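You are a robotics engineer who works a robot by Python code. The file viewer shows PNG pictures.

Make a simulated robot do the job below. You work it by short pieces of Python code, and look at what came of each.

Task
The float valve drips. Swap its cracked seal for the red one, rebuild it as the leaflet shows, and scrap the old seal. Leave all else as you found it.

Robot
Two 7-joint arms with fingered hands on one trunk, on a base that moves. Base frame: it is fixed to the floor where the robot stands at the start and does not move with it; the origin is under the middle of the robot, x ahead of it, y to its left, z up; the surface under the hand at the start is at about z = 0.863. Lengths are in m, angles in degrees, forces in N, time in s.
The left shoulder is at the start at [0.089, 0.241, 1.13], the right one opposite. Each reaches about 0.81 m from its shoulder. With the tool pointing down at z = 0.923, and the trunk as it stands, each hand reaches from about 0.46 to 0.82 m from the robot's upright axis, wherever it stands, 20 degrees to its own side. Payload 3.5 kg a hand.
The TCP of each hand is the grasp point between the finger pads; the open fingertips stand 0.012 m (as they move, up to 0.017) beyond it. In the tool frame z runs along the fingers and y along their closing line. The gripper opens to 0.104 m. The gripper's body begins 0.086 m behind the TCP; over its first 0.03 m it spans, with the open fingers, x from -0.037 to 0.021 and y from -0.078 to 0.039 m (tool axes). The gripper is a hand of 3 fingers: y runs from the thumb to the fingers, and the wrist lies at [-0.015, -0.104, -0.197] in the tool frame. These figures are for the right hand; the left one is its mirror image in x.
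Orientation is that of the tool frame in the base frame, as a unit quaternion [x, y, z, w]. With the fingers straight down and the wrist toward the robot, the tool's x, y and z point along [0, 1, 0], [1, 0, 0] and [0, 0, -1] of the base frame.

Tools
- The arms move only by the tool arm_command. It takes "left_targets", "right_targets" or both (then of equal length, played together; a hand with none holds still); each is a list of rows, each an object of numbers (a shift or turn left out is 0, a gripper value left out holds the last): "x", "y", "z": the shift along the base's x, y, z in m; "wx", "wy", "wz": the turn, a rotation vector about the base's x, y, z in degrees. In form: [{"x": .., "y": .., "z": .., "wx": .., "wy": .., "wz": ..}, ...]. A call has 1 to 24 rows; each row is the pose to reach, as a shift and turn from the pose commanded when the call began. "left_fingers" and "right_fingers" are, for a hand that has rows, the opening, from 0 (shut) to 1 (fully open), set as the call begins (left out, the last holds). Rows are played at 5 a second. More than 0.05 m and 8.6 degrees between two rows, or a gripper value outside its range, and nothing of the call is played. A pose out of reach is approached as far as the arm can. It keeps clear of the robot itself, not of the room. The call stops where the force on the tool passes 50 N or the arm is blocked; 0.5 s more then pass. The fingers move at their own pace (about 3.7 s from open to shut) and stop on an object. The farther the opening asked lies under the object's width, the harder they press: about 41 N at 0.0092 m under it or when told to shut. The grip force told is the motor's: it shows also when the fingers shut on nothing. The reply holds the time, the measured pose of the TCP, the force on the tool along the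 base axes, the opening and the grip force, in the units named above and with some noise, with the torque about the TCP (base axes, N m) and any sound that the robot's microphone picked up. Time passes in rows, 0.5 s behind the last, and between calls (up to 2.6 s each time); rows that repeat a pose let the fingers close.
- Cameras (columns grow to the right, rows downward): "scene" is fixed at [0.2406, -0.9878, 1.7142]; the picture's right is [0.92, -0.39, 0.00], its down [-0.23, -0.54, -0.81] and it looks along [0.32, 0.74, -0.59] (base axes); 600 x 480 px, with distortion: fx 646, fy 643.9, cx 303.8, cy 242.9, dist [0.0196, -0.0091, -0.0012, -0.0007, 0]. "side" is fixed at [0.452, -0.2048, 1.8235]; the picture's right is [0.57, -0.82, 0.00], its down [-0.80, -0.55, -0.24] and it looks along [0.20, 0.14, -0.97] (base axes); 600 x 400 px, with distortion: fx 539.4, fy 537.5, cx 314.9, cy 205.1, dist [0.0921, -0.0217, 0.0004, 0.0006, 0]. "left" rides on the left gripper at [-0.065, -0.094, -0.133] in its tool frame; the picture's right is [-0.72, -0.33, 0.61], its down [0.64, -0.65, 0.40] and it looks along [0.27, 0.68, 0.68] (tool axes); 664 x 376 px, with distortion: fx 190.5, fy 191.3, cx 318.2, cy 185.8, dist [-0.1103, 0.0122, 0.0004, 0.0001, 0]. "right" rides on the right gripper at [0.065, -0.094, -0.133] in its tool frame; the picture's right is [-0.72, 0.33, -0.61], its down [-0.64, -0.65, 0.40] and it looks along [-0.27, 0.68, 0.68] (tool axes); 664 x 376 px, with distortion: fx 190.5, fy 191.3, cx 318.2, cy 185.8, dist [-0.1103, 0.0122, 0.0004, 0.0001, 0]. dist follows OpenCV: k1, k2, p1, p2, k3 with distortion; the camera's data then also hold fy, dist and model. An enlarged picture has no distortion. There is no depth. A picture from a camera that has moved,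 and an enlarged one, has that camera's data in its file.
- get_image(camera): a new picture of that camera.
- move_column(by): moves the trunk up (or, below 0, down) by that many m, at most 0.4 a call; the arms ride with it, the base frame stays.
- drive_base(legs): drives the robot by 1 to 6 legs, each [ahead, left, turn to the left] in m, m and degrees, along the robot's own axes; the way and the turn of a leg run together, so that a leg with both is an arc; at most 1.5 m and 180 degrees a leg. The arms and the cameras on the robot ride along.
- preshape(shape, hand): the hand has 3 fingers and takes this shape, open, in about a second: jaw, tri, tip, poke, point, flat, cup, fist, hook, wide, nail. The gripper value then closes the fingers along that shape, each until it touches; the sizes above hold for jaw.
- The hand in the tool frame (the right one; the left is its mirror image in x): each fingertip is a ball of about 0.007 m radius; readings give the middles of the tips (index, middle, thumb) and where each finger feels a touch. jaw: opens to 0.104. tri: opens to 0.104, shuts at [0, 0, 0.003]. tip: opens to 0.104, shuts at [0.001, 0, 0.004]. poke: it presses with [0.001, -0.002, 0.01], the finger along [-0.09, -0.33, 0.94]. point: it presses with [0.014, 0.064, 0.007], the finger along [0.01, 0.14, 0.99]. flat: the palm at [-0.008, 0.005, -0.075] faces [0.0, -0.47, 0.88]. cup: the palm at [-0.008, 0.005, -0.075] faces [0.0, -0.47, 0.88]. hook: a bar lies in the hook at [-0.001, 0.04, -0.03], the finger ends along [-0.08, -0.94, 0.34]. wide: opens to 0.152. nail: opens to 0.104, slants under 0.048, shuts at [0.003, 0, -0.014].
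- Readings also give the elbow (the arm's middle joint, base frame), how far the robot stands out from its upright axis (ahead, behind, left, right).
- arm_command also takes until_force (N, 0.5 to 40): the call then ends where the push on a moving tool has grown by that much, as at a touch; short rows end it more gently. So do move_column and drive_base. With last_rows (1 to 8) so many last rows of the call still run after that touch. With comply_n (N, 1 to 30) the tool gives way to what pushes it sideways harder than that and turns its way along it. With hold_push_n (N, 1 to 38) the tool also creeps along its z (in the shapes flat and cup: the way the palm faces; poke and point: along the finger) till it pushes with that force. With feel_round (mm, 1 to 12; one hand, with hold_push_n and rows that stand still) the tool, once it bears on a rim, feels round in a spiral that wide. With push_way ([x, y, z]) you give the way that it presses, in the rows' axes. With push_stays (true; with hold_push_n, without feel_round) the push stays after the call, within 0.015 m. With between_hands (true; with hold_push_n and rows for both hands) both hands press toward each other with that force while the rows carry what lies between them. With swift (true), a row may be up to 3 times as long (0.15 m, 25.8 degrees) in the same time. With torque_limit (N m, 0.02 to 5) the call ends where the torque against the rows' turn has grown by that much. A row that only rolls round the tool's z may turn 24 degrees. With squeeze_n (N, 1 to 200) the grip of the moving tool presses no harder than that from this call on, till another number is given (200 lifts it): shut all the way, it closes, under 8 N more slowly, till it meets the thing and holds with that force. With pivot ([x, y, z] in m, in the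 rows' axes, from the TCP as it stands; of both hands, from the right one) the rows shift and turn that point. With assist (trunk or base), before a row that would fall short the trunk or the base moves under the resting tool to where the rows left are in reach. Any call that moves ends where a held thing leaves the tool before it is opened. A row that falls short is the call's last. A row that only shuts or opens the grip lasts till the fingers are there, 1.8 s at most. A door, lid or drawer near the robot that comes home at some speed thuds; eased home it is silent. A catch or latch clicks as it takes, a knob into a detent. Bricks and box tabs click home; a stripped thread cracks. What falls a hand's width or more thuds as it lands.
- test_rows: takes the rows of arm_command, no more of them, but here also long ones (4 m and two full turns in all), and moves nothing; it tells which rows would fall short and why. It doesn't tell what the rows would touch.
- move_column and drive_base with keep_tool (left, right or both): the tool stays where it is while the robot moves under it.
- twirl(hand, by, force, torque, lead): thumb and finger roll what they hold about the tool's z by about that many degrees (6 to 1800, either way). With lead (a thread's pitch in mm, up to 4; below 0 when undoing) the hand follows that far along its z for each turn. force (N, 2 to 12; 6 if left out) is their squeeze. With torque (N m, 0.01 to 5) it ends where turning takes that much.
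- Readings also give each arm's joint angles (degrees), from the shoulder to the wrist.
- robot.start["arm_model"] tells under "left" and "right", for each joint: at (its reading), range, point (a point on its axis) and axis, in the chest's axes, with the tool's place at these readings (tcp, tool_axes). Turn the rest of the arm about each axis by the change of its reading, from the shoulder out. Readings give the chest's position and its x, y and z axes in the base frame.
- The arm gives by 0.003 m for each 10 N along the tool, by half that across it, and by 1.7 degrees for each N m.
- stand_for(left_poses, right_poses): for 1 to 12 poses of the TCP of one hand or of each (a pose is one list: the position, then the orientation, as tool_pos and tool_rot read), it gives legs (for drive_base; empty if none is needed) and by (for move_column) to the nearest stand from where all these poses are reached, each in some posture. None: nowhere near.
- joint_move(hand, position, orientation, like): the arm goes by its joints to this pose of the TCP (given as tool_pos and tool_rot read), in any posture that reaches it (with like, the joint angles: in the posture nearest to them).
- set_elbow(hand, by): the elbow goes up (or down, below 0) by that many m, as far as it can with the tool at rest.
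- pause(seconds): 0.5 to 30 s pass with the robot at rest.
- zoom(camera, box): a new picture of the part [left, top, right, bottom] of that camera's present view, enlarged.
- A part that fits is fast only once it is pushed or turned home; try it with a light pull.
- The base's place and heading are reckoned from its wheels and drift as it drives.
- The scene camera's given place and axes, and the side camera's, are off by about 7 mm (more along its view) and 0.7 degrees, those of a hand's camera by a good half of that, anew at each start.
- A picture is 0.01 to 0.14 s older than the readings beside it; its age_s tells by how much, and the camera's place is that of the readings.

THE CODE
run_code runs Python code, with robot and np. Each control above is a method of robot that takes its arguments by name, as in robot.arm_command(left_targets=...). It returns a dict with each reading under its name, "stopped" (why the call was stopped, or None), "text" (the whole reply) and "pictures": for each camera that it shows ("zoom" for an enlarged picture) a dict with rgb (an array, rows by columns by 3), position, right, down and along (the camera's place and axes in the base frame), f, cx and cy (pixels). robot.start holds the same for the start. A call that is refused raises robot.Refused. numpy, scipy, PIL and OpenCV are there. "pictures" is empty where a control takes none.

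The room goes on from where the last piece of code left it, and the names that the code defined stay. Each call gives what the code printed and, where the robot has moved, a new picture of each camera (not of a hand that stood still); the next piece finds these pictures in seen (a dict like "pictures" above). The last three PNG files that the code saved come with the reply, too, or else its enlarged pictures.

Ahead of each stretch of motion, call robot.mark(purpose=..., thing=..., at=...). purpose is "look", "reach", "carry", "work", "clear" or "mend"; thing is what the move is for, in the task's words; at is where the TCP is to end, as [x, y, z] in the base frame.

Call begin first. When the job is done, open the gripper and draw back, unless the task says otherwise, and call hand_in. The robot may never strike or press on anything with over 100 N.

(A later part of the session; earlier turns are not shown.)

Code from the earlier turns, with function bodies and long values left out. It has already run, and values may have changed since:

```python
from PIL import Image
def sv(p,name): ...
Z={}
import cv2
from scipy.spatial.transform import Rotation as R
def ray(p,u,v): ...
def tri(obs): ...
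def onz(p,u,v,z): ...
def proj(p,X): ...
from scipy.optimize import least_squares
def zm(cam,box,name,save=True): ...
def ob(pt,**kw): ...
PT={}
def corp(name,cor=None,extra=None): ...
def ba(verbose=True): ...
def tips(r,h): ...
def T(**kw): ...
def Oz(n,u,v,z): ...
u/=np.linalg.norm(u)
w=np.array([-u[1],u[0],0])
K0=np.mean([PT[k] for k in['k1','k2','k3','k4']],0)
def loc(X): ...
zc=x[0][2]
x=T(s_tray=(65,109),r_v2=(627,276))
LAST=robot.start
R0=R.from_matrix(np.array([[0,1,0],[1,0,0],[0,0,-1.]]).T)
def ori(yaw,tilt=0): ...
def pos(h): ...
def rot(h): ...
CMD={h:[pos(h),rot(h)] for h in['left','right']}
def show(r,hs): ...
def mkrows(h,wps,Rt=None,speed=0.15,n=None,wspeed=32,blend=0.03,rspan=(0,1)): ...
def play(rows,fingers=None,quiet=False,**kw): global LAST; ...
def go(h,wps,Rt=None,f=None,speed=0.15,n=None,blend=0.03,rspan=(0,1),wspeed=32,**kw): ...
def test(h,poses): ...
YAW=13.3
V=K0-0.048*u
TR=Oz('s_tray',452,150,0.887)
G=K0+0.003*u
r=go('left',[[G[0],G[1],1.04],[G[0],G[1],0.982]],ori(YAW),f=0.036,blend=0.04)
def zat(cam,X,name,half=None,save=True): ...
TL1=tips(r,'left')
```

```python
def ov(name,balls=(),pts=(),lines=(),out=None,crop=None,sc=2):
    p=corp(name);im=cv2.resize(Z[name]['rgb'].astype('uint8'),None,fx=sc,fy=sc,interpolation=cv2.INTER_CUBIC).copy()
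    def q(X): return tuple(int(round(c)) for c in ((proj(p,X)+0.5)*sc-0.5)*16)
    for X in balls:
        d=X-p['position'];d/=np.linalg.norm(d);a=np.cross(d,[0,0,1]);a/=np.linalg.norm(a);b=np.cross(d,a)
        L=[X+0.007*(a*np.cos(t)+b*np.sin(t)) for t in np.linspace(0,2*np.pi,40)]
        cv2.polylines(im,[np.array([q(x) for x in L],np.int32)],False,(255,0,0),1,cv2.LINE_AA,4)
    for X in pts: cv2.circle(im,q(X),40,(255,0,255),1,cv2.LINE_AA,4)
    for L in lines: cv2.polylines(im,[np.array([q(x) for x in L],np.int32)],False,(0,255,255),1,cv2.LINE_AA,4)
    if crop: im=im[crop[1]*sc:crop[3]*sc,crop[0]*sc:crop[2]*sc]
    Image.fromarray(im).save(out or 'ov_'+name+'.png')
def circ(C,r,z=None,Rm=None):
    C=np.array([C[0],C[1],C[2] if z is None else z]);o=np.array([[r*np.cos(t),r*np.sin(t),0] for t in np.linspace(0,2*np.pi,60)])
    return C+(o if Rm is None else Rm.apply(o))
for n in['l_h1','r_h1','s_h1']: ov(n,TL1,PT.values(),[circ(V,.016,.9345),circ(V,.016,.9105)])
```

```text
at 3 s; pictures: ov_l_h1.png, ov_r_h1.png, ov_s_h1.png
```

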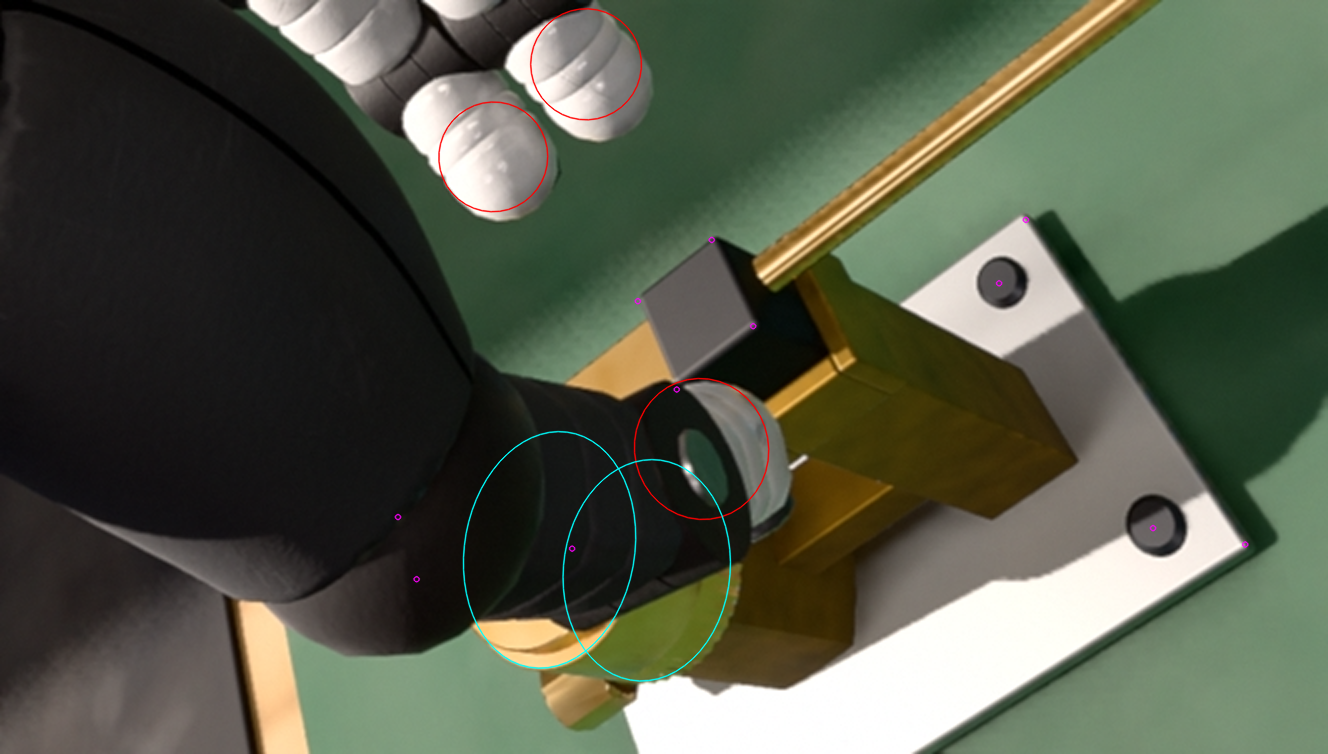

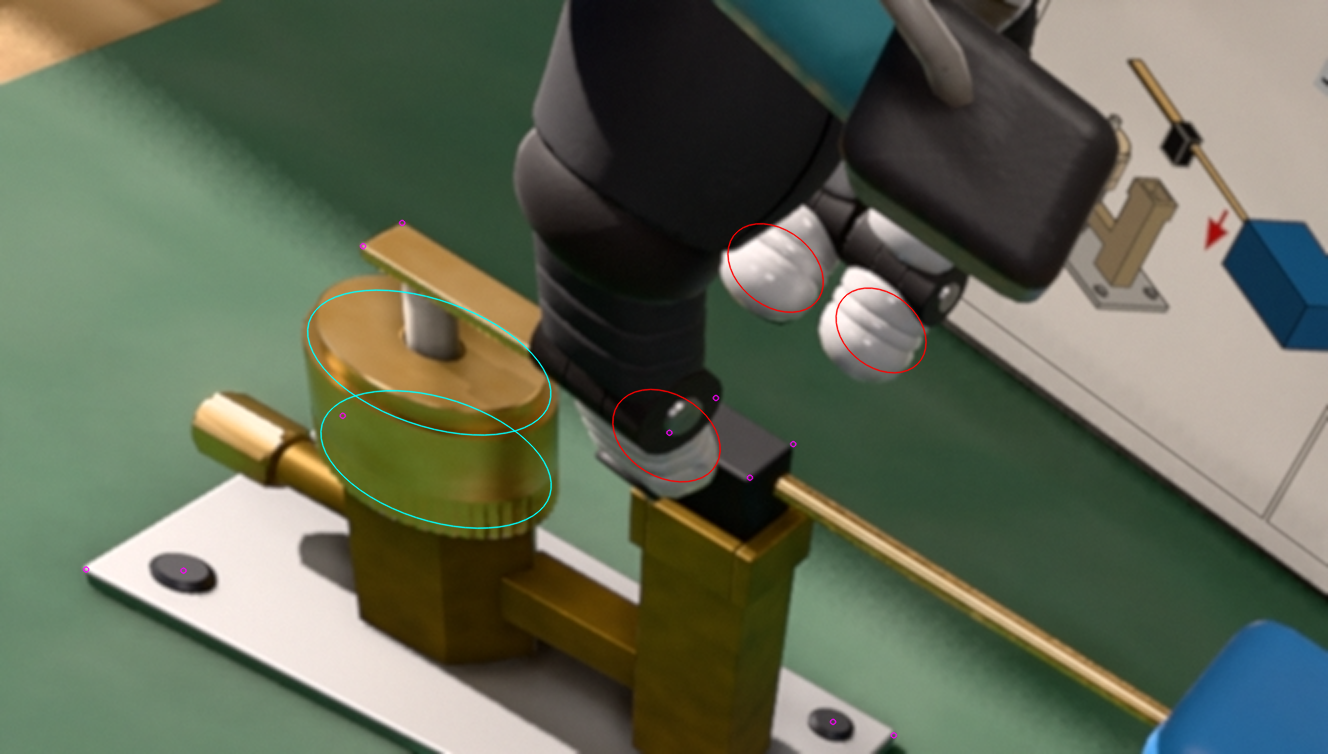

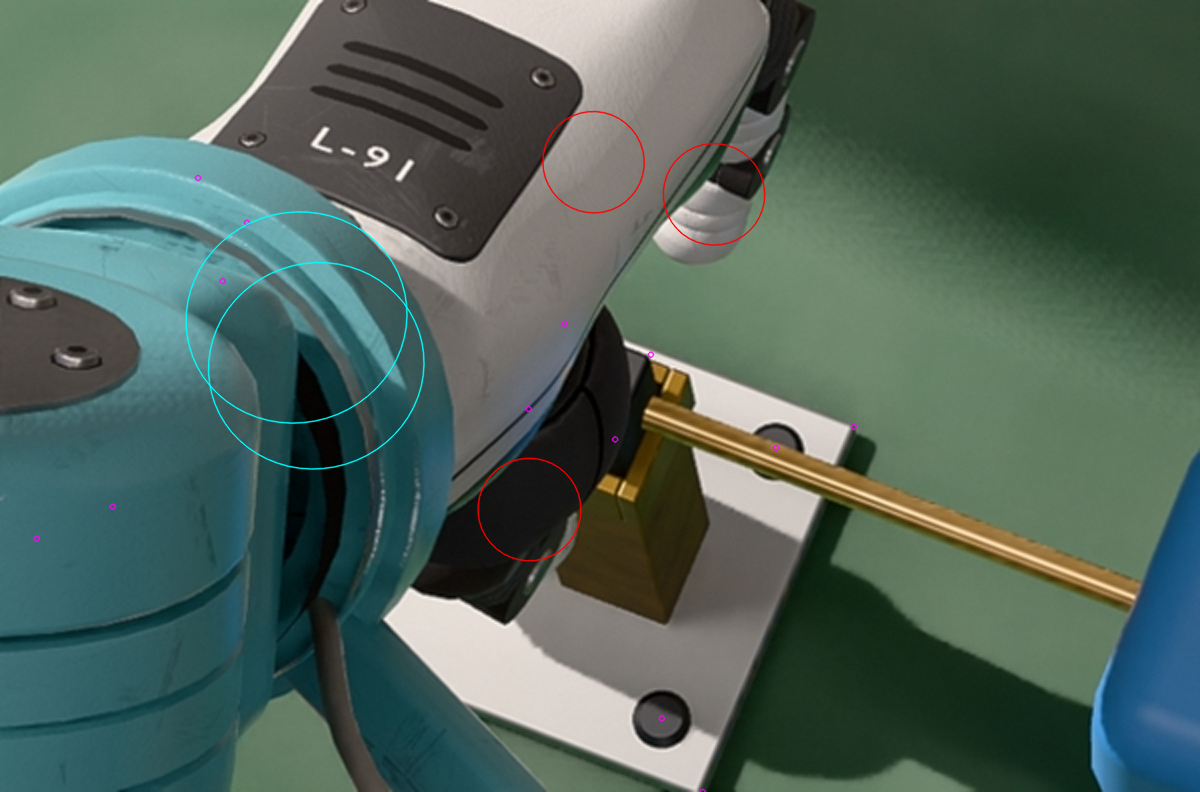

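```python
ob('k2',l_h1=(377.5,162.5),r_h1=(375,238.5));ob('k3',l_h1=(357.5,117.5),r_h1=(397,222));ob('k4',l_h1=(320.5,148));ob('k1',l_h1=(338,192))
ob('sc2',l_h1=(575.5,262.5));ob('sc3',l_h1=(500,140),r_h1=(415.5,361));ob('p3',l_h1=(512.5,107),r_h1=(447,366));ob('p2',l_h1=(623,272))
ob('sc1',r_h1=(91,285));ob('p1',r_h1=(42,284))
zm('left',[545,65,664,180],'l_seal2')
zm('side',[395,262,435,292],'s_seal2')
ba()
```

```text
b1 [ 0.6423 -0.24    0.8715] [1.7 1.7 2.4]
b2 [ 0.662  -0.3272  0.8723] [1.9 1.7 2.5]
b3 [ 0.6198 -0.3372  0.8719] [1.8 1.8 2.5]
b4 [ 0.5998 -0.2495  0.871 ] [1.7 1.7 2.4]
k1 [0.6187 0.0041 0.959 ] [1.5 1.6 2.1]
k2 [ 0.6216 -0.0088  0.9596] [1.5 1.6 2.1]
k3 [ 0.6349 -0.0056  0.9591] [1.5 1.6 2.1]
k4 [0.6317 0.0071 0.9588] [1.5 1.6 2.1]
p1 [0.5764 0.0775 0.8658] [1.6 1.7 2.3]
p2 [ 0.6018 -0.0308  0.8655] [1.6 1.7 2.3]
p3 [ 0.6631 -0.0164  0.8647] [1.7 1.7 2.8]
p4 [0.6379 0.0919 0.8654] [1.7 1.8 3. ]
red [ 0.633  -0.2838  0.882 ] [1.8 1.7 2.4]
ring [ 0.6261 -0.2667  0.8788] [1.8 1.7 2.4]
sc1 [0.5869 0.0702 0.8677] [1.6 1.7 2.3]
sc2 [ 0.6075 -0.0194  0.8682] [1.6 1.7 2.3]
sc3 [ 0.6527 -0.009   0.8675] [1.6 1.7 2.4]
t1 [0.61   0.0514 0.9562] [1.5 1.6 2.1]
t2 [0.6189 0.0537 0.9565] [1.5 1.6 2.2]
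side [2.2 0.5 9. ] [-0.09 -0.09  0.29]
scene [-1.7 -0.9 -5.9] [-0.08 -0.33 -0.21]
left [0.  0.9 0.6] [-0.1   0.03 -0.22]
right [ 0.8 -0.9 -0.3] [0.02 0.06 0.27]
rms 0.5285515955633169 []
at 3 s; pictures: l_seal2.png, s_seal2.png
```

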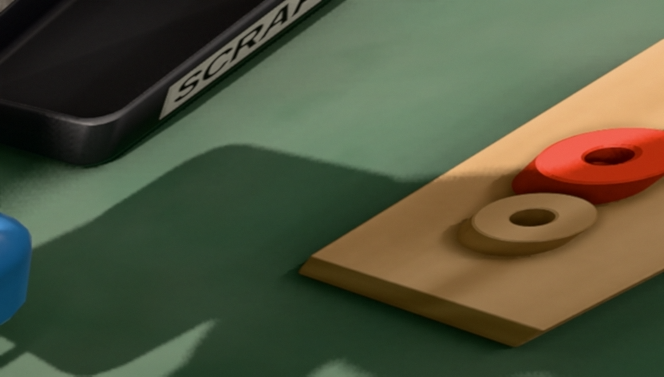

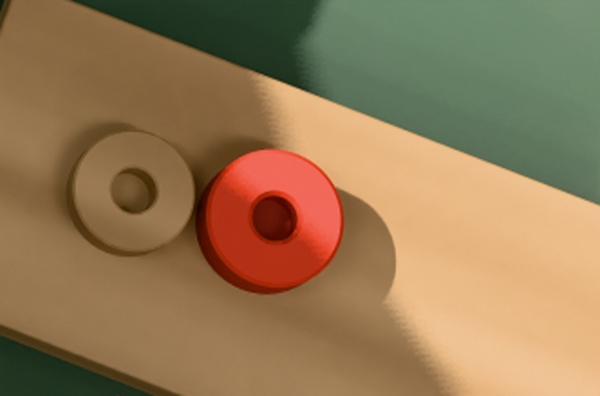

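```python
K0=np.mean([PT[k] for k in['k1','k2','k3','k4']],0);V=K0-0.048*u
G=K0+0.0023*u;G[2]=0.957;print(G)
r=go('left',[G],ori(YAW),f=0.024,speed=0.04)
r=play({'left':[{}]*4},{'left':0},squeeze_n=25)
zat('left',K0,'l_h2',60,False);zat('right',K0,'r_h2',None,False)
for n in['l_h2','r_h2']: ov(n,tips(r,'left'),PT.values())
```

```text
[ 0.6273 -0.003   0.957 ]
t 4.1 stopped: None
  left [0.6274, -0.0048, 0.9566] rpy [ 0.3  0.1 13.1] F [-0.5, 0.5, -0.5] T [0.04, -0.02, 0.0] open 0.0242 grip 0.0 
   tips [[-0.0057, 0.0195, 0.0039], [0.0109, 0.0189, 0.0036], [-0.0008, -0.02, 0.0033]] q [102.3, 4.1, -87.5, 71.9, 53.9, -87.1, 81.0]
   left joints allow a turn about the tool's z of : [100.0, -40.0]
t 6.2 stopped: None
  left [0.6278, -0.005, 0.9568] rpy [ 0.1 -0.3 13.1] F [1.3, -0.5, -0.3] T [0.01, -0.19, -0.02] open 0.0096 grip 17.7 
   tips [[-0.0106, 0.0103, 0.0026], [0.0101, 0.0127, 0.0039], [0.0004, -0.0115, 0.0018]] q [102.4, 4.1, -87.6, 72.0, 53.7, -87.0, 81.1]
   left_mean force : [1.28, -0.38, 0.2]
   left_touch : [[-0.008, 0.012, 0.0108], [0.0111, 0.0101, 0.0106], [0.0004, -0.0066, 0.0018]]
   right_mean force : [0.1, 0.11, -0.08]
   left joints allow a turn about the tool's z of : [100.0, -40.0]
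at 6 s; pictures: scene, left, side, ov_l_h2.png, ov_r_h2.png
```

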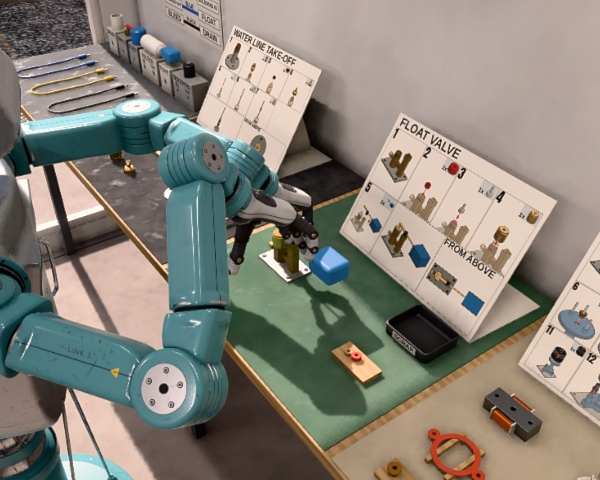

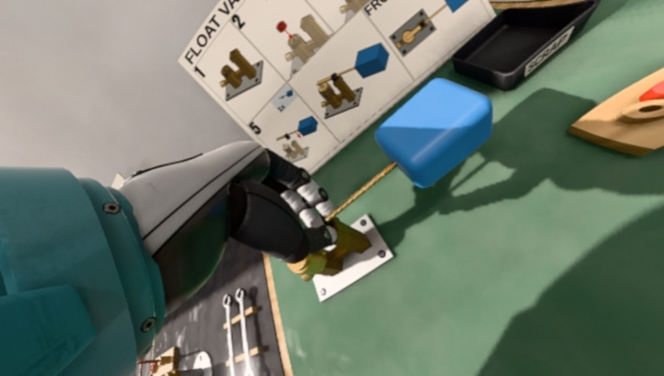

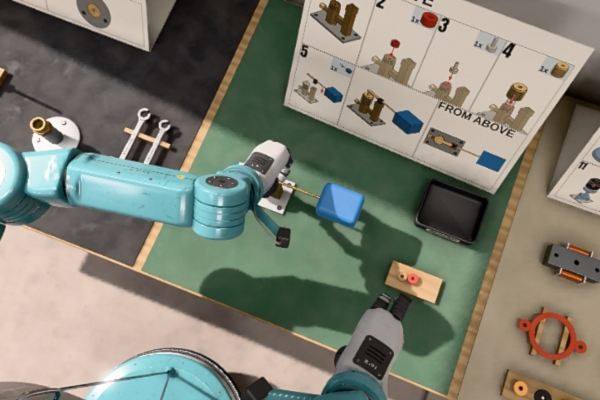

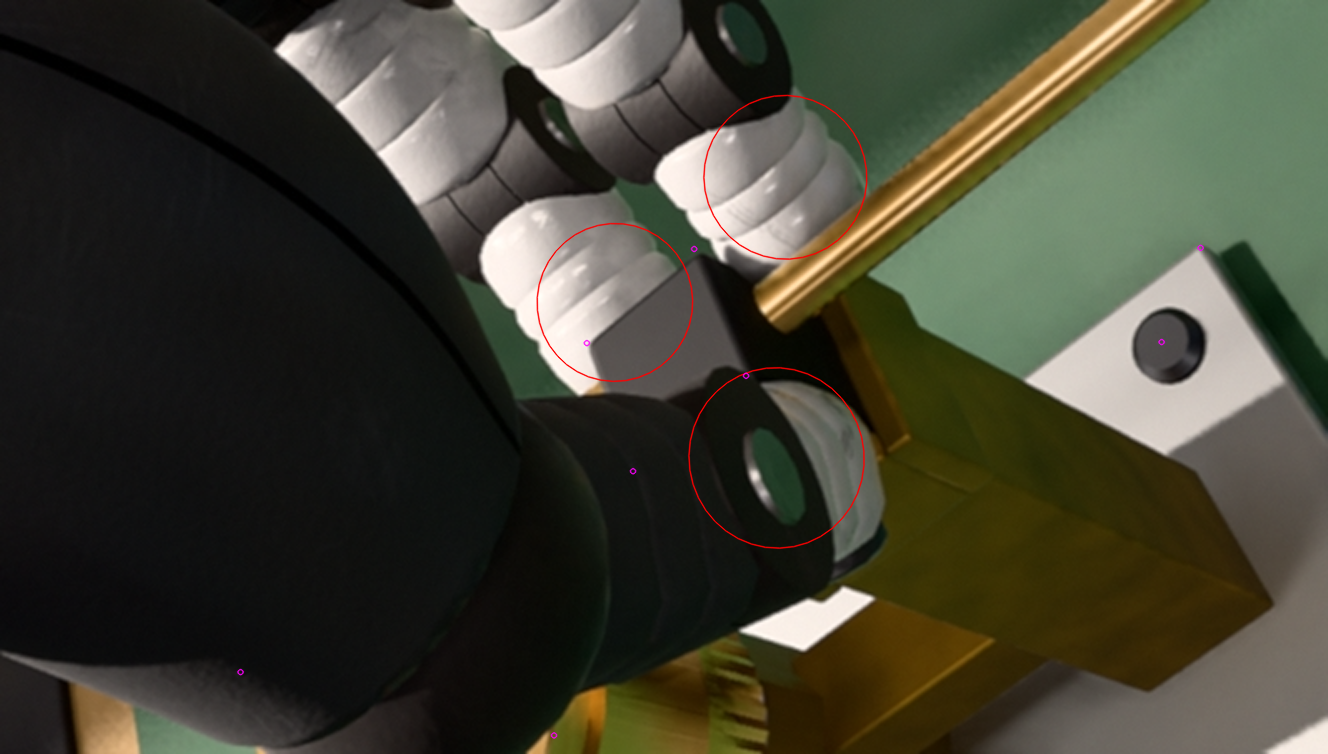

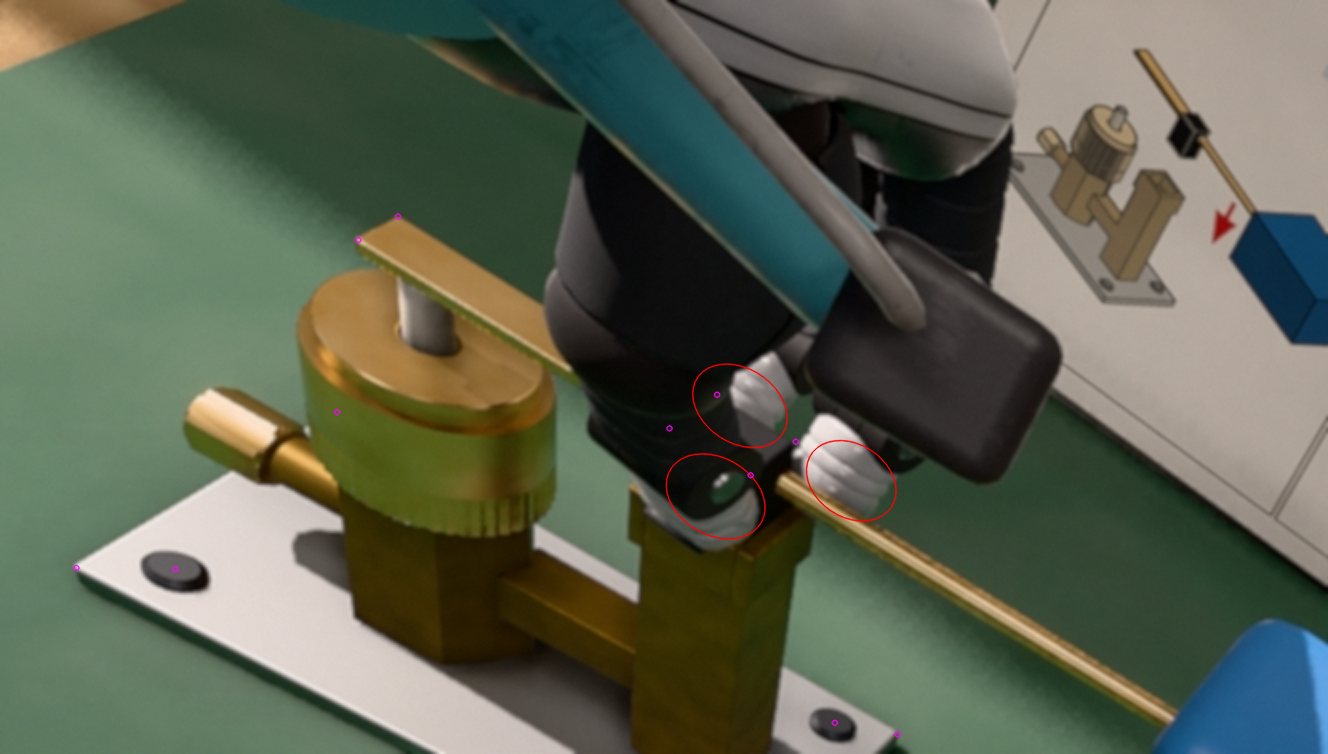

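```python
robot.mark(purpose='mend',thing='float arm',at=[0.6275,-0.003,0.959])
def nudge(h,d,f=None,n=3,rv=None,**kw):
    return go(h,[CMD[h][0]+np.array(d)],None if rv is None else R.from_rotvec(rv,degrees=True)*CMD[h][1],f=f,n=n,**kw)
r=play({'left':[{},{},dict(y=0.001,z=0.001),dict(x=-0.0003,y=0.002,z=0.0022),dict(x=-0.0003,y=0.002,z=0.0022)]},{'left':0.021})
```

```text
t 8.2 stopped: None
  left [0.6287, -0.001, 0.9574] rpy [ 0.3  0.1 13.2] F [0.4, 1.5, -0.3] T [0.0, -0.04, 0.03] open 0.0206 grip 0.0 
   tips [[-0.0058, 0.0179, 0.0031], [0.0104, 0.0165, 0.0046], [0.0003, -0.0174, 0.0029]] q [102.6, 4.4, -87.3, 72.0, 54.0, -87.2, 80.7]
   left joints allow a turn about the tool's z of : [100.0, -50.0]
at 8 s; pictures: scene, left, side
```

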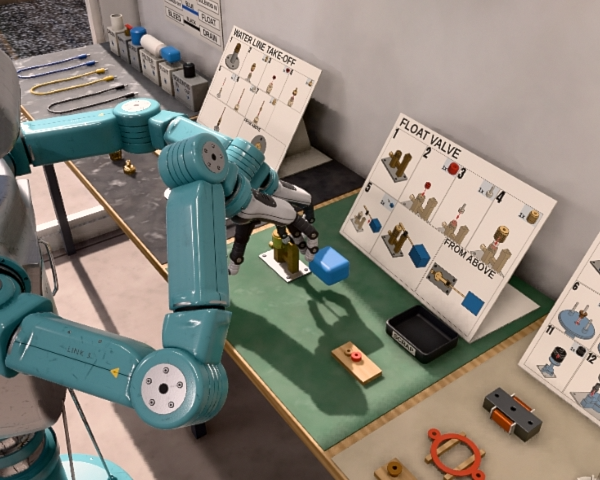

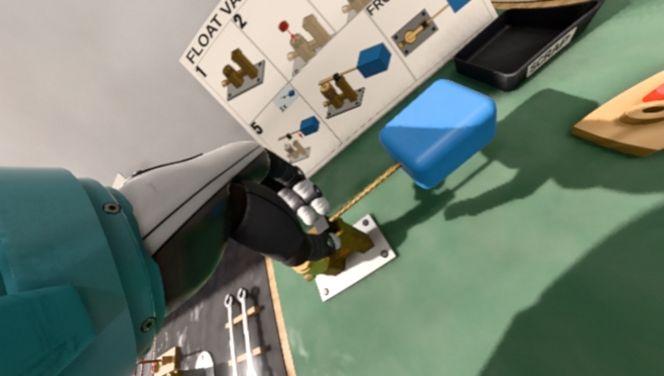

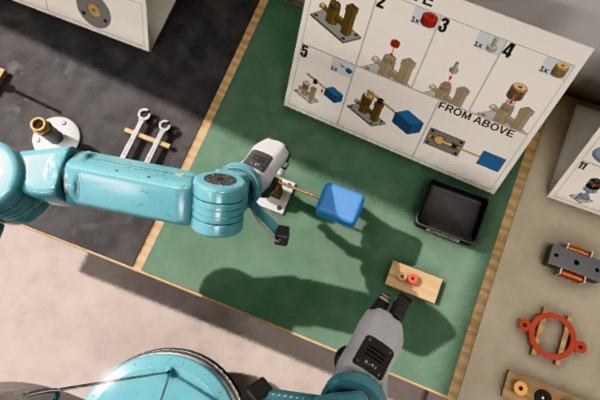

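```python
r=nudge('left',[-0.0003,-0.0013,0.0008],n=2)
print(rot('left').inv().apply(K0-pos('left')))
```

```text
t 8.8 stopped: None
  left [0.6278, -0.003, 0.96] rpy [ 0.3  0.1 13.2] F [0.1, -1.0, 0.4] T [0.01, -0.01, -0.02] open 0.0206 grip 0.1 
   tips [[-0.0058, 0.0179, 0.0031], [0.0104, 0.0165, 0.0046], [0.0003, -0.0174, 0.0029]] q [102.6, 4.2, -87.2, 71.9, 54.1, -87.4, 80.7]
   left joints allow a turn about the tool's z of : [100.0, -50.0]
[ 0.0024 -0.0005  0.0009]
at 9 s; pictures: scene, side
```

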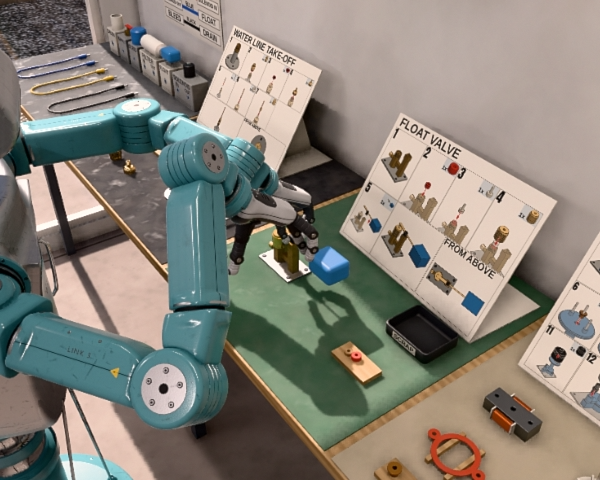

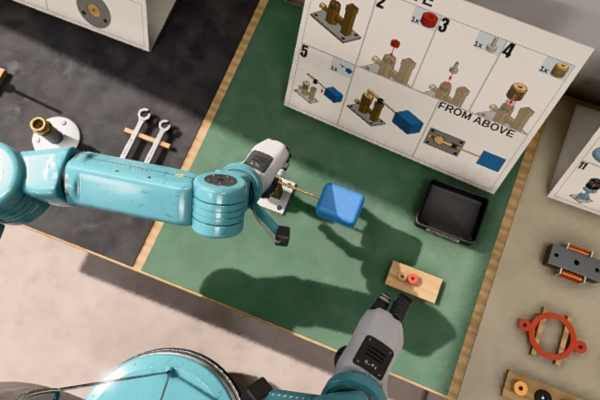

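```python
r=play({'left':[dict(z=-0.0009)]*3},{'left':0},squeeze_n=25)
zat('left',K0,'l_h2',60,False);zat('right',K0,'r_h2',None,False)
for n in['l_h2','r_h2']: ov(n,tips(r,'left'),PT.values())
```

```text
t 10.4 stopped: None
  left [0.6279, -0.0056, 0.9592] rpy [ 0.1  0.1 12.8] F [-1.0, -6.8, -0.9] T [-0.01, -0.01, -0.12] open 0.0075 grip 25.3 
   tips [[-0.0057, 0.0096, 0.0027], [0.0117, 0.013, 0.0045], [0.0025, -0.0098, 0.0021]] q [102.5, 4.0, -87.2, 71.9, 54.0, -87.1, 80.7]
   left_mean force : [-2.03, -2.9, -0.15]
   left_touch : [[-0.0029, 0.0087, 0.0029], [0.0106, 0.0097, 0.0044], [0.0027, -0.0044, 0.0022]]
   right_mean force : [-0.25, 0.22, 0.04]
   left joints allow a turn about the tool's z of : [100.0, -50.0]
at 10 s; pictures: scene, left, side, ov_l_h2.png, ov_r_h2.png
```

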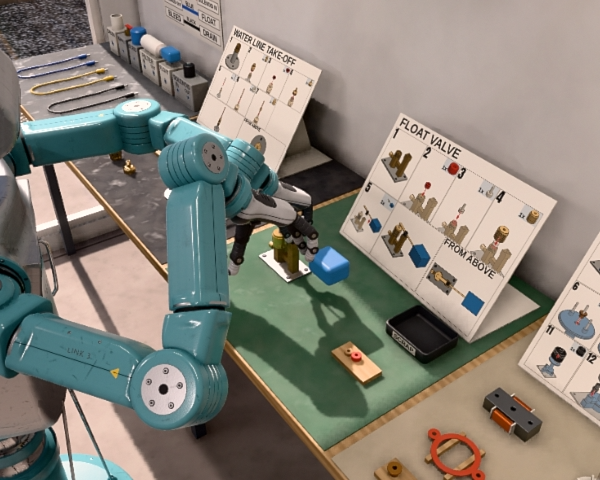

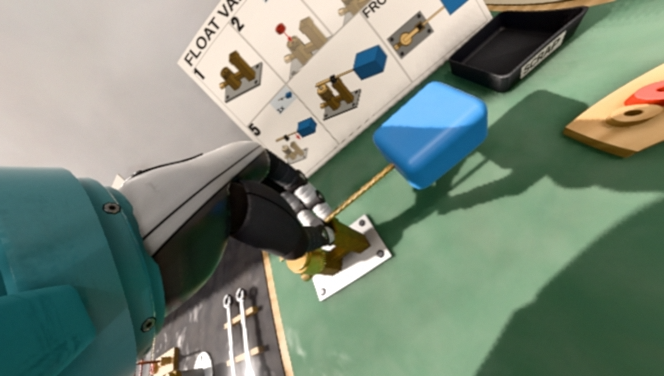

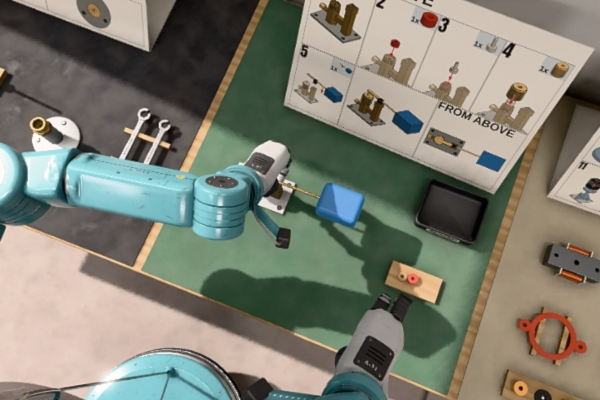

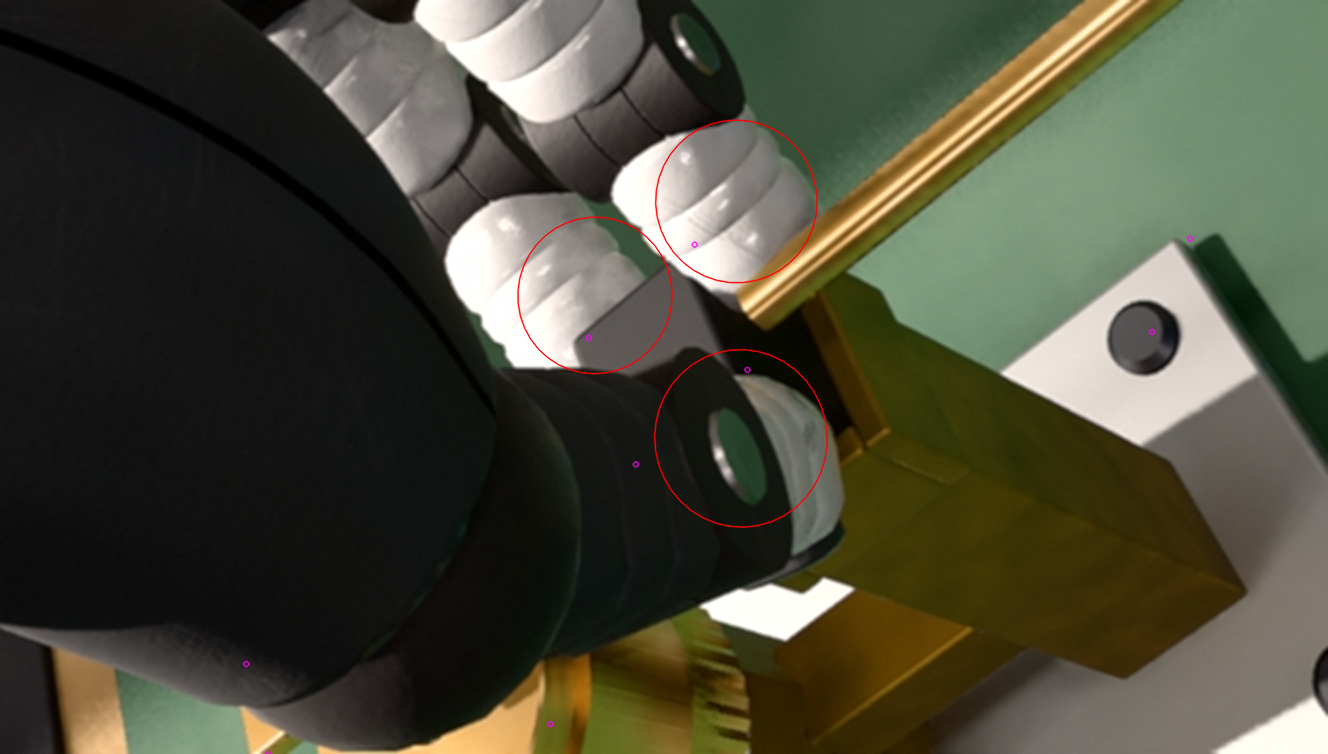

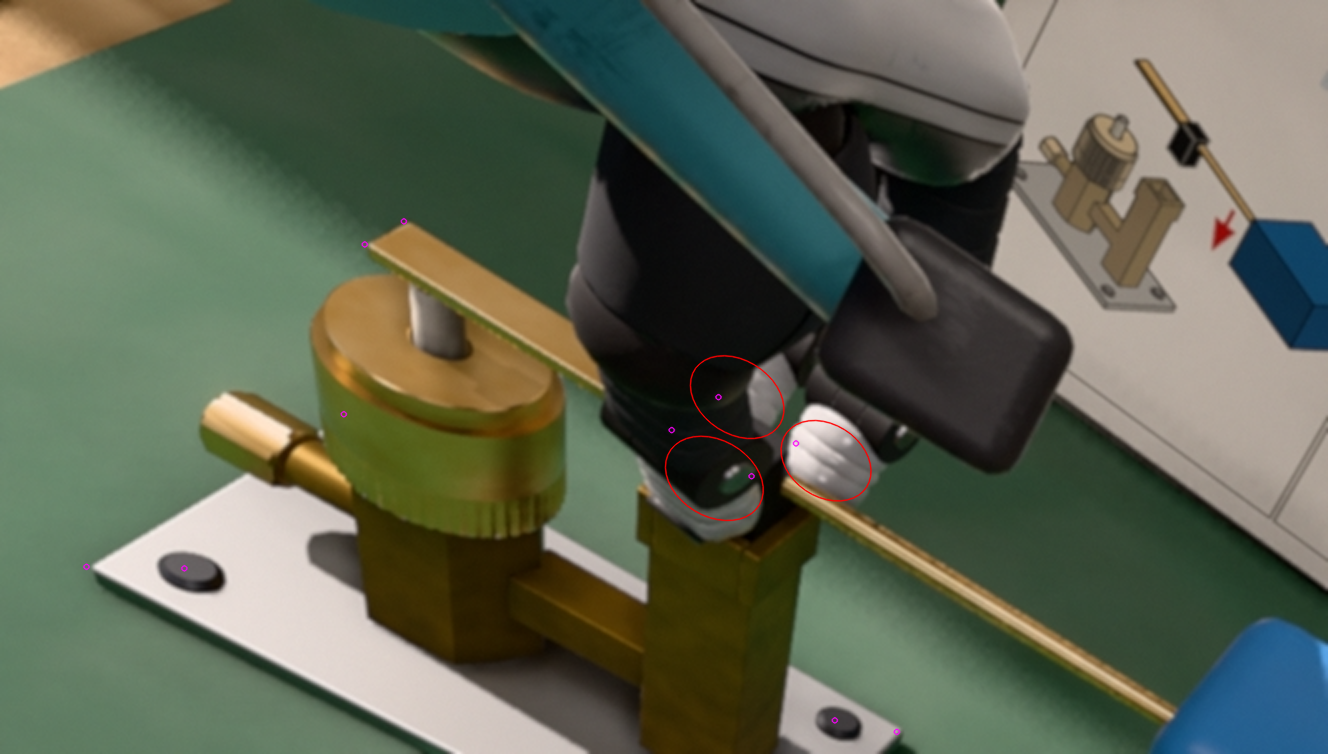

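```python
zm('side',[300,172,390,232],'s_float2')
zm('scene',[285,225,365,290],'c_float2')
zm('left',[280,70,500,310],'l_float2')
print(Z['l_float2']['position'],Z['l_h2']['position'])
HUB0=(pos('left'),rot('left'),CMD['left'][0].copy())
```

```text
[ 0.5504 -0.0902  1.0909] [ 0.5504 -0.0902  1.0909]
at 10 s; pictures: s_float2.png, c_float2.png, l_float2.png
```

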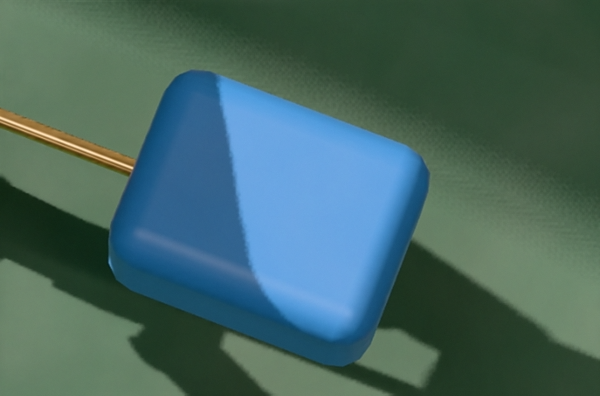

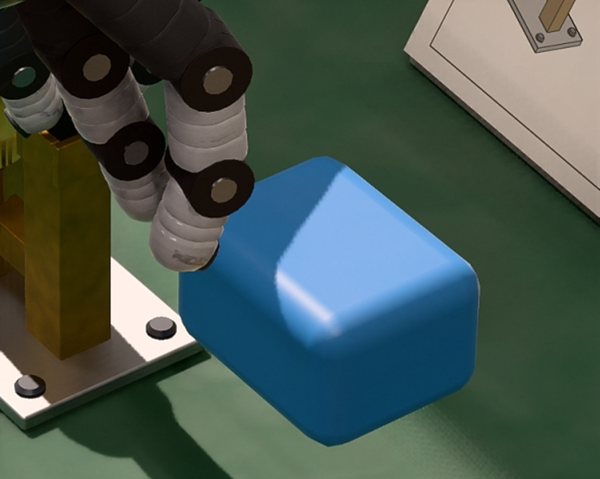

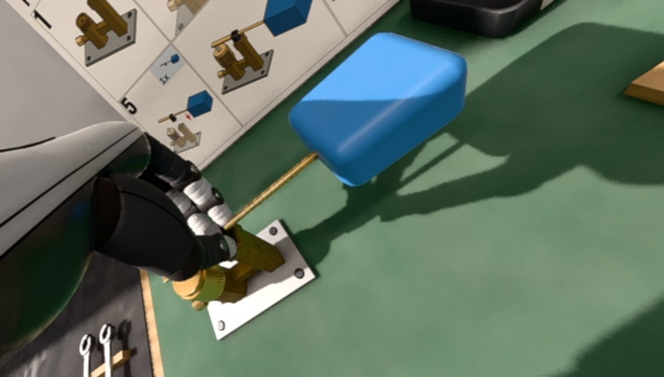

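```python
robot.mark(purpose='work',thing='float arm',at=[0.627,-0.003,0.981])
r=nudge('left',[0,-0.0005,0.022],n=8,until_force=25)
zat('left',K0+[0,0,0.01],'l_h3',70);zat('right',K0+[0,0,0.01],'r_h3');zm('left',[280,70,500,310],'l_float3')
```

```text
t 12.2 stopped: None
  left [0.6273, -0.0022, 0.9803] rpy [ 0.2 -0.  13.3] F [-0.2, 0.0, -0.1] T [0.04, 0.07, 0.0] open 0.0083 grip 17.6 
   tips [[-0.0055, 0.012, 0.0035], [0.011, 0.0111, 0.0035], [-0.0017, -0.0105, 0.0035]] q [104.4, 3.9, -85.6, 71.5, 55.3, -89.2, 79.5]
   left_touch : [[-0.004, 0.0089, 0.003], [0.0088, 0.0066, 0.0026], [-0.0001, -0.0048, 0.0033]]
   left joints allow a turn about the tool's z of : [100.0, -40.0]
   heard : pop
at 12 s; pictures: scene, left, side, l_h3.png, r_h3.png, l_float3.png
```

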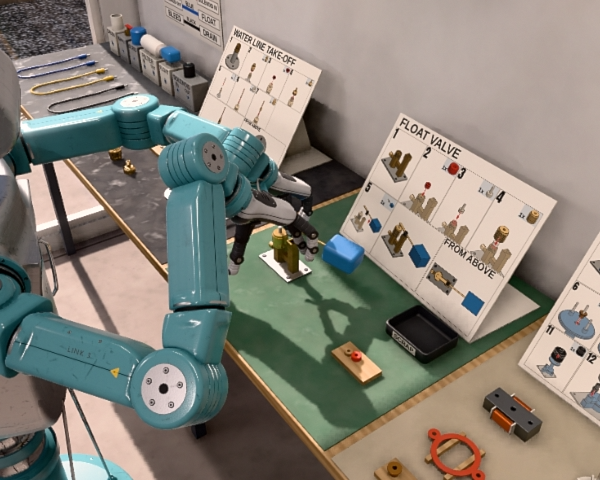

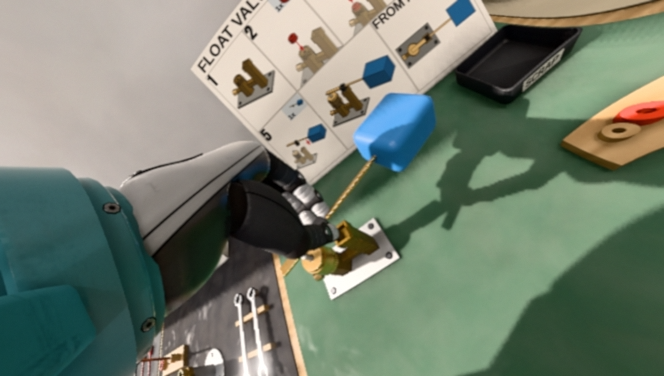

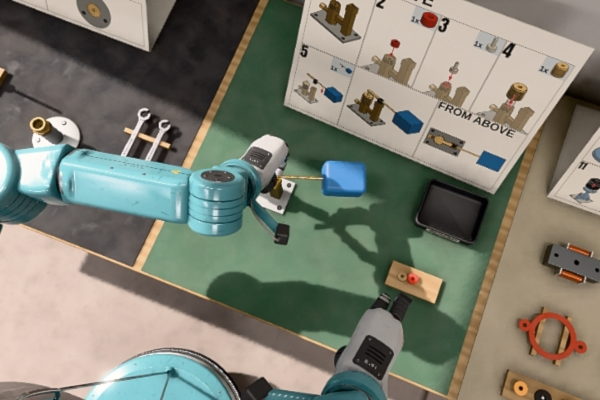

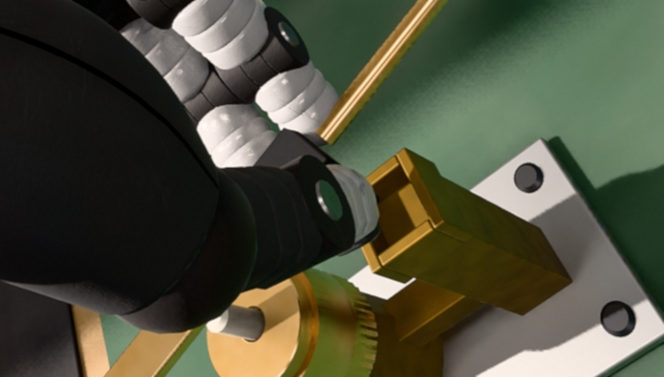

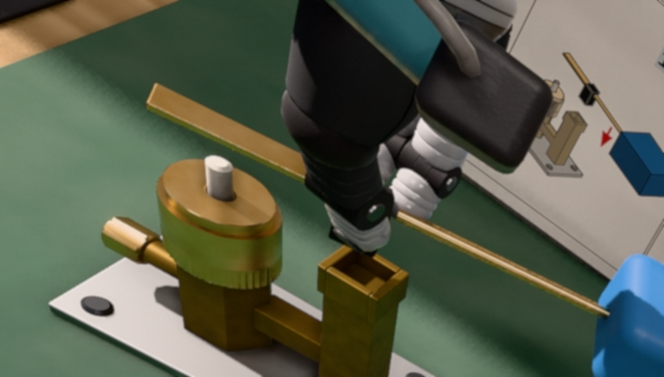

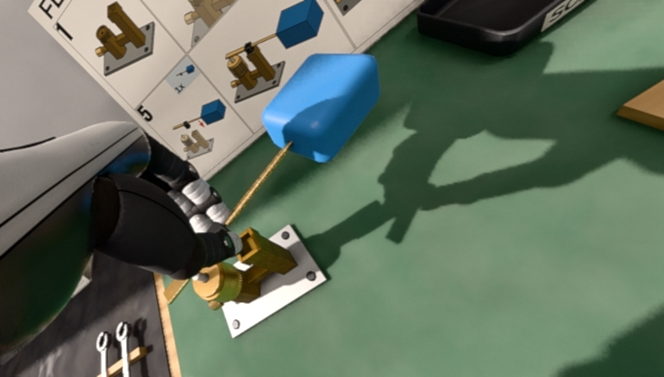

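```python
zm('side',[270,145,380,218],'s_float4')
zm('scene',[265,205,375,293],'c_float4')
zm('left',[315,85,445,185],'l_float4')
```

```text
at 12 s; pictures: s_float4.png, c_float4.png, l_float4.png
```

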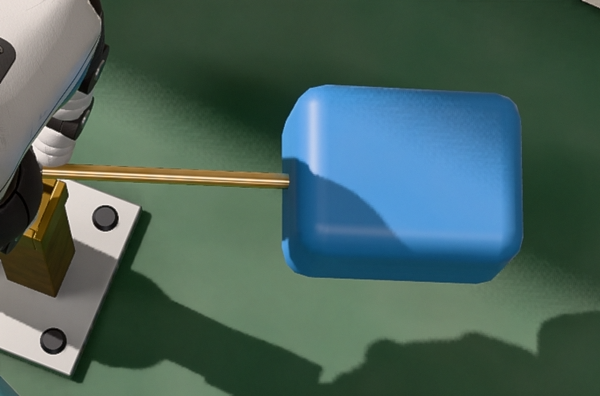

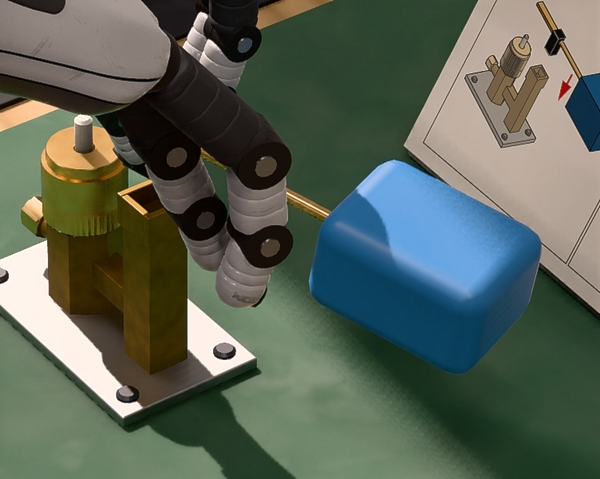

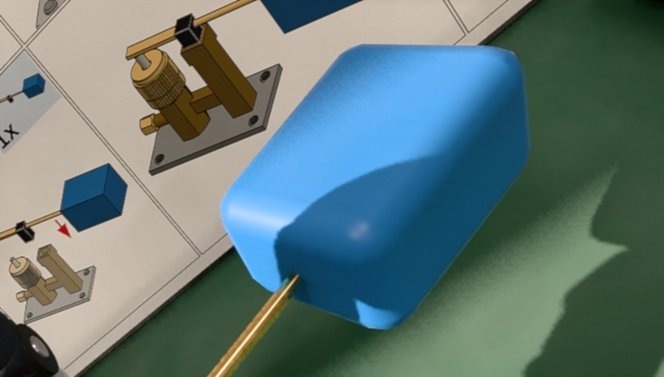

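```python
def bluemask(n,seed=None):
    im=Z[n]['rgb'].astype(float);im=cv2.GaussianBlur(im,(0,0),0.7)
    m=((im[...,2]>im[...,1]*1.12+4)&(im[...,2]>im[...,0]+22)).astype('uint8')
    m=cv2.morphologyEx(m,cv2.MORPH_OPEN,np.ones((3,3)))
    k,lab,st,_=cv2.connectedComponentsWithStats(m)
    i=1+np.argmax(st[1:,4]) if seed is None else lab[int(seed[1]),int(seed[0])]
    return lab==i
def planes(n,mask,nd=48):
    p=corp(n);ys,xs=np.nonzero(mask);H,W=mask.shape;out=[]
    for a in np.linspace(0,2*np.pi,nd,endpoint=False):
        d=np.array([np.cos(a),np.sin(a)]);s=xs*d[0]+ys*d[1];i=np.argmax(s)
        if xs[i]<2 or ys[i]<2 or xs[i]>W-3 or ys[i]>H-3: continue
        c=(s[i]+0.5-d@[p['cx'],p['cy']])/p['f']
        N=d[0]*p['right']+d[1]*p['down']-c*p['along'];N/=np.linalg.norm(N)
        out.append(np.r_[N,N@p['position']])
    return np.array(out)
RA=R.from_matrix(np.array([u,w,[0,0,1]]).T)   # seated arm frame: x along rod, origin at hub top centre
def boxres(PL,O,Rm,par):
    c=O+Rm.apply(par[:3]);Nl=Rm.inv().apply(PL[:,:3])
    return PL[:,:3]@c+np.abs(Nl)@(par[3:6]-par[6])+par[6]-PL[:,3]
PL=np.vstack([planes(n,bluemask(n)) for n in['s_float','c_float','r_float','l_float2']])
s=least_squares(lambda x:boxres(PL,K0,RA,x)*1000,[.11,0,-.004,.034,.026,.02,.008],loss='soft_l1',f_scale=0.3,x_scale=.001);FB=s.x;print(FB,np.abs(s.fun).mean())
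AP={k:RA.inv().apply(PT[k]-K0) for k in['k1','k2','k3','k4','t1','t2']};print(AP)
def fitarm(blue,pts=(),rod=(),O0=None,Rm0=None):
    PL=np.vstack([planes(n,bluemask(n)) for n in blue])
    def f(x):
        O=O0+x[:3];Rm=R.from_rotvec(x[3:])*Rm0;r=[boxres(PL,O,Rm,FB)*1000*0.4]
        for k,n,a,b in pts:
            o,d=ray(corp(n),a,b);r.append(np.cross(O+Rm.apply(AP[k])-o,d)*1000)
        for n,a,b in rod:
            o,d=ray(corp(n),a,b);ax=Rm.apply([1,0,0]);N=np.cross(ax,d);N/=np.linalg.norm(N)
            r.append([(O+Rm.apply([0,0,FB[2]])-o)@N*1000])
        return np.concatenate(r)
    s=least_squares(f,np.zeros(6),loss='soft_l1',f_scale=0.4,x_scale=[.001]*3+[.01]*3)
    O=O0+s.x[:3];Rm=R.from_rotvec(s.x[3:])*Rm0
    print('O',O,'rel. seated (roll,pitch,yaw)',(RA.inv()*Rm).as_euler('xyz',degrees=True).round(1),'res',np.abs(s.fun[:len(PL)]).mean()/0.4,s.fun[len(PL):].round(1))
    return O,Rm
O,Rm=fitarm(['s_float4','c_float4','l_float4'],[('t1','r_h3',146,104),('t2','r_h3',156,83),('k3','l_h3',283,129)],[('l_h3',330,132),('l_h3',431,0),('r_h3',402,217),('r_h3',600,310),('s_float4',60,171),('s_float4',280,180)],K0+[0,0,.02],R.from_euler('z',20,degrees=True)*RA)
def armlines(O,Rm,hh=0.0215):
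    a=0.0067;L=[[[a,a,z],[a,-a,z],[-a,-a,z],[-a,a,z],[a,a,z]] for z in(0,-hh)]
    L+=[[[x,y,0],[x,y,-hh]] for x in(a,-a) for y in (a,-a)]
    L+=[[[0,0,FB[2]],FB[:3]],[[-a,AP['t1'][1],AP['t1'][2]],AP['t1'],AP['t2'],[-a,AP['t2'][1],AP['t2'][2]]]]
    return [O+Rm.apply(np.array(l,float)) for l in L]
tc=pos('left')+rot('left').apply(LAST['left_touch']);print('touch in arm frame',Rm.inv().apply(tc-O));print('tips',Rm.inv().apply(tips(LAST,'left')-O))
ov('l_h3',lines=armlines(O,Rm));ov('r_h3',lines=armlines(O,Rm))
```

```text
[ 0.1183 -0.0004 -0.0032  0.0349  0.0263  0.0214  0.009 ] 0.5358502543451841
{'k1': array([-0.0066, -0.0067, -0.0001]), 'k2': array([ 0.0066, -0.0068,  0.0005]), 'k3': array([ 0.0066,  0.0068, -0.    ]), 'k4': array([-0.0066,  0.0067, -0.0003]), 't1': array([-0.0547, -0.0043, -0.0029]), 't2': array([-0.0548,  0.0049, -0.0026])}
O [ 0.6265 -0.0011  0.9809] rel. seated (roll,pitch,yaw) [ 0.7  8.8 21.7] res 0.7743105165717751 [-0.3  0.2 -0.  -0.1 -0.4 -0.5  2.3  0.5  1.8 -0.2 -1.1  0.2 -0.8  0.3
  0.7]
touch in arm frame [[ 0.0088  0.0068 -0.0023]
 [-0.0038  0.0094 -0.0039]
 [ 0.0003 -0.0045 -0.0038]]
tips [[ 0.0114  0.0091 -0.0025]
 [-0.0041  0.0143 -0.0049]
 [-0.0003 -0.0104 -0.004 ]]
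at 12 s; pictures: ov_l_h3.png, ov_r_h3.png
```

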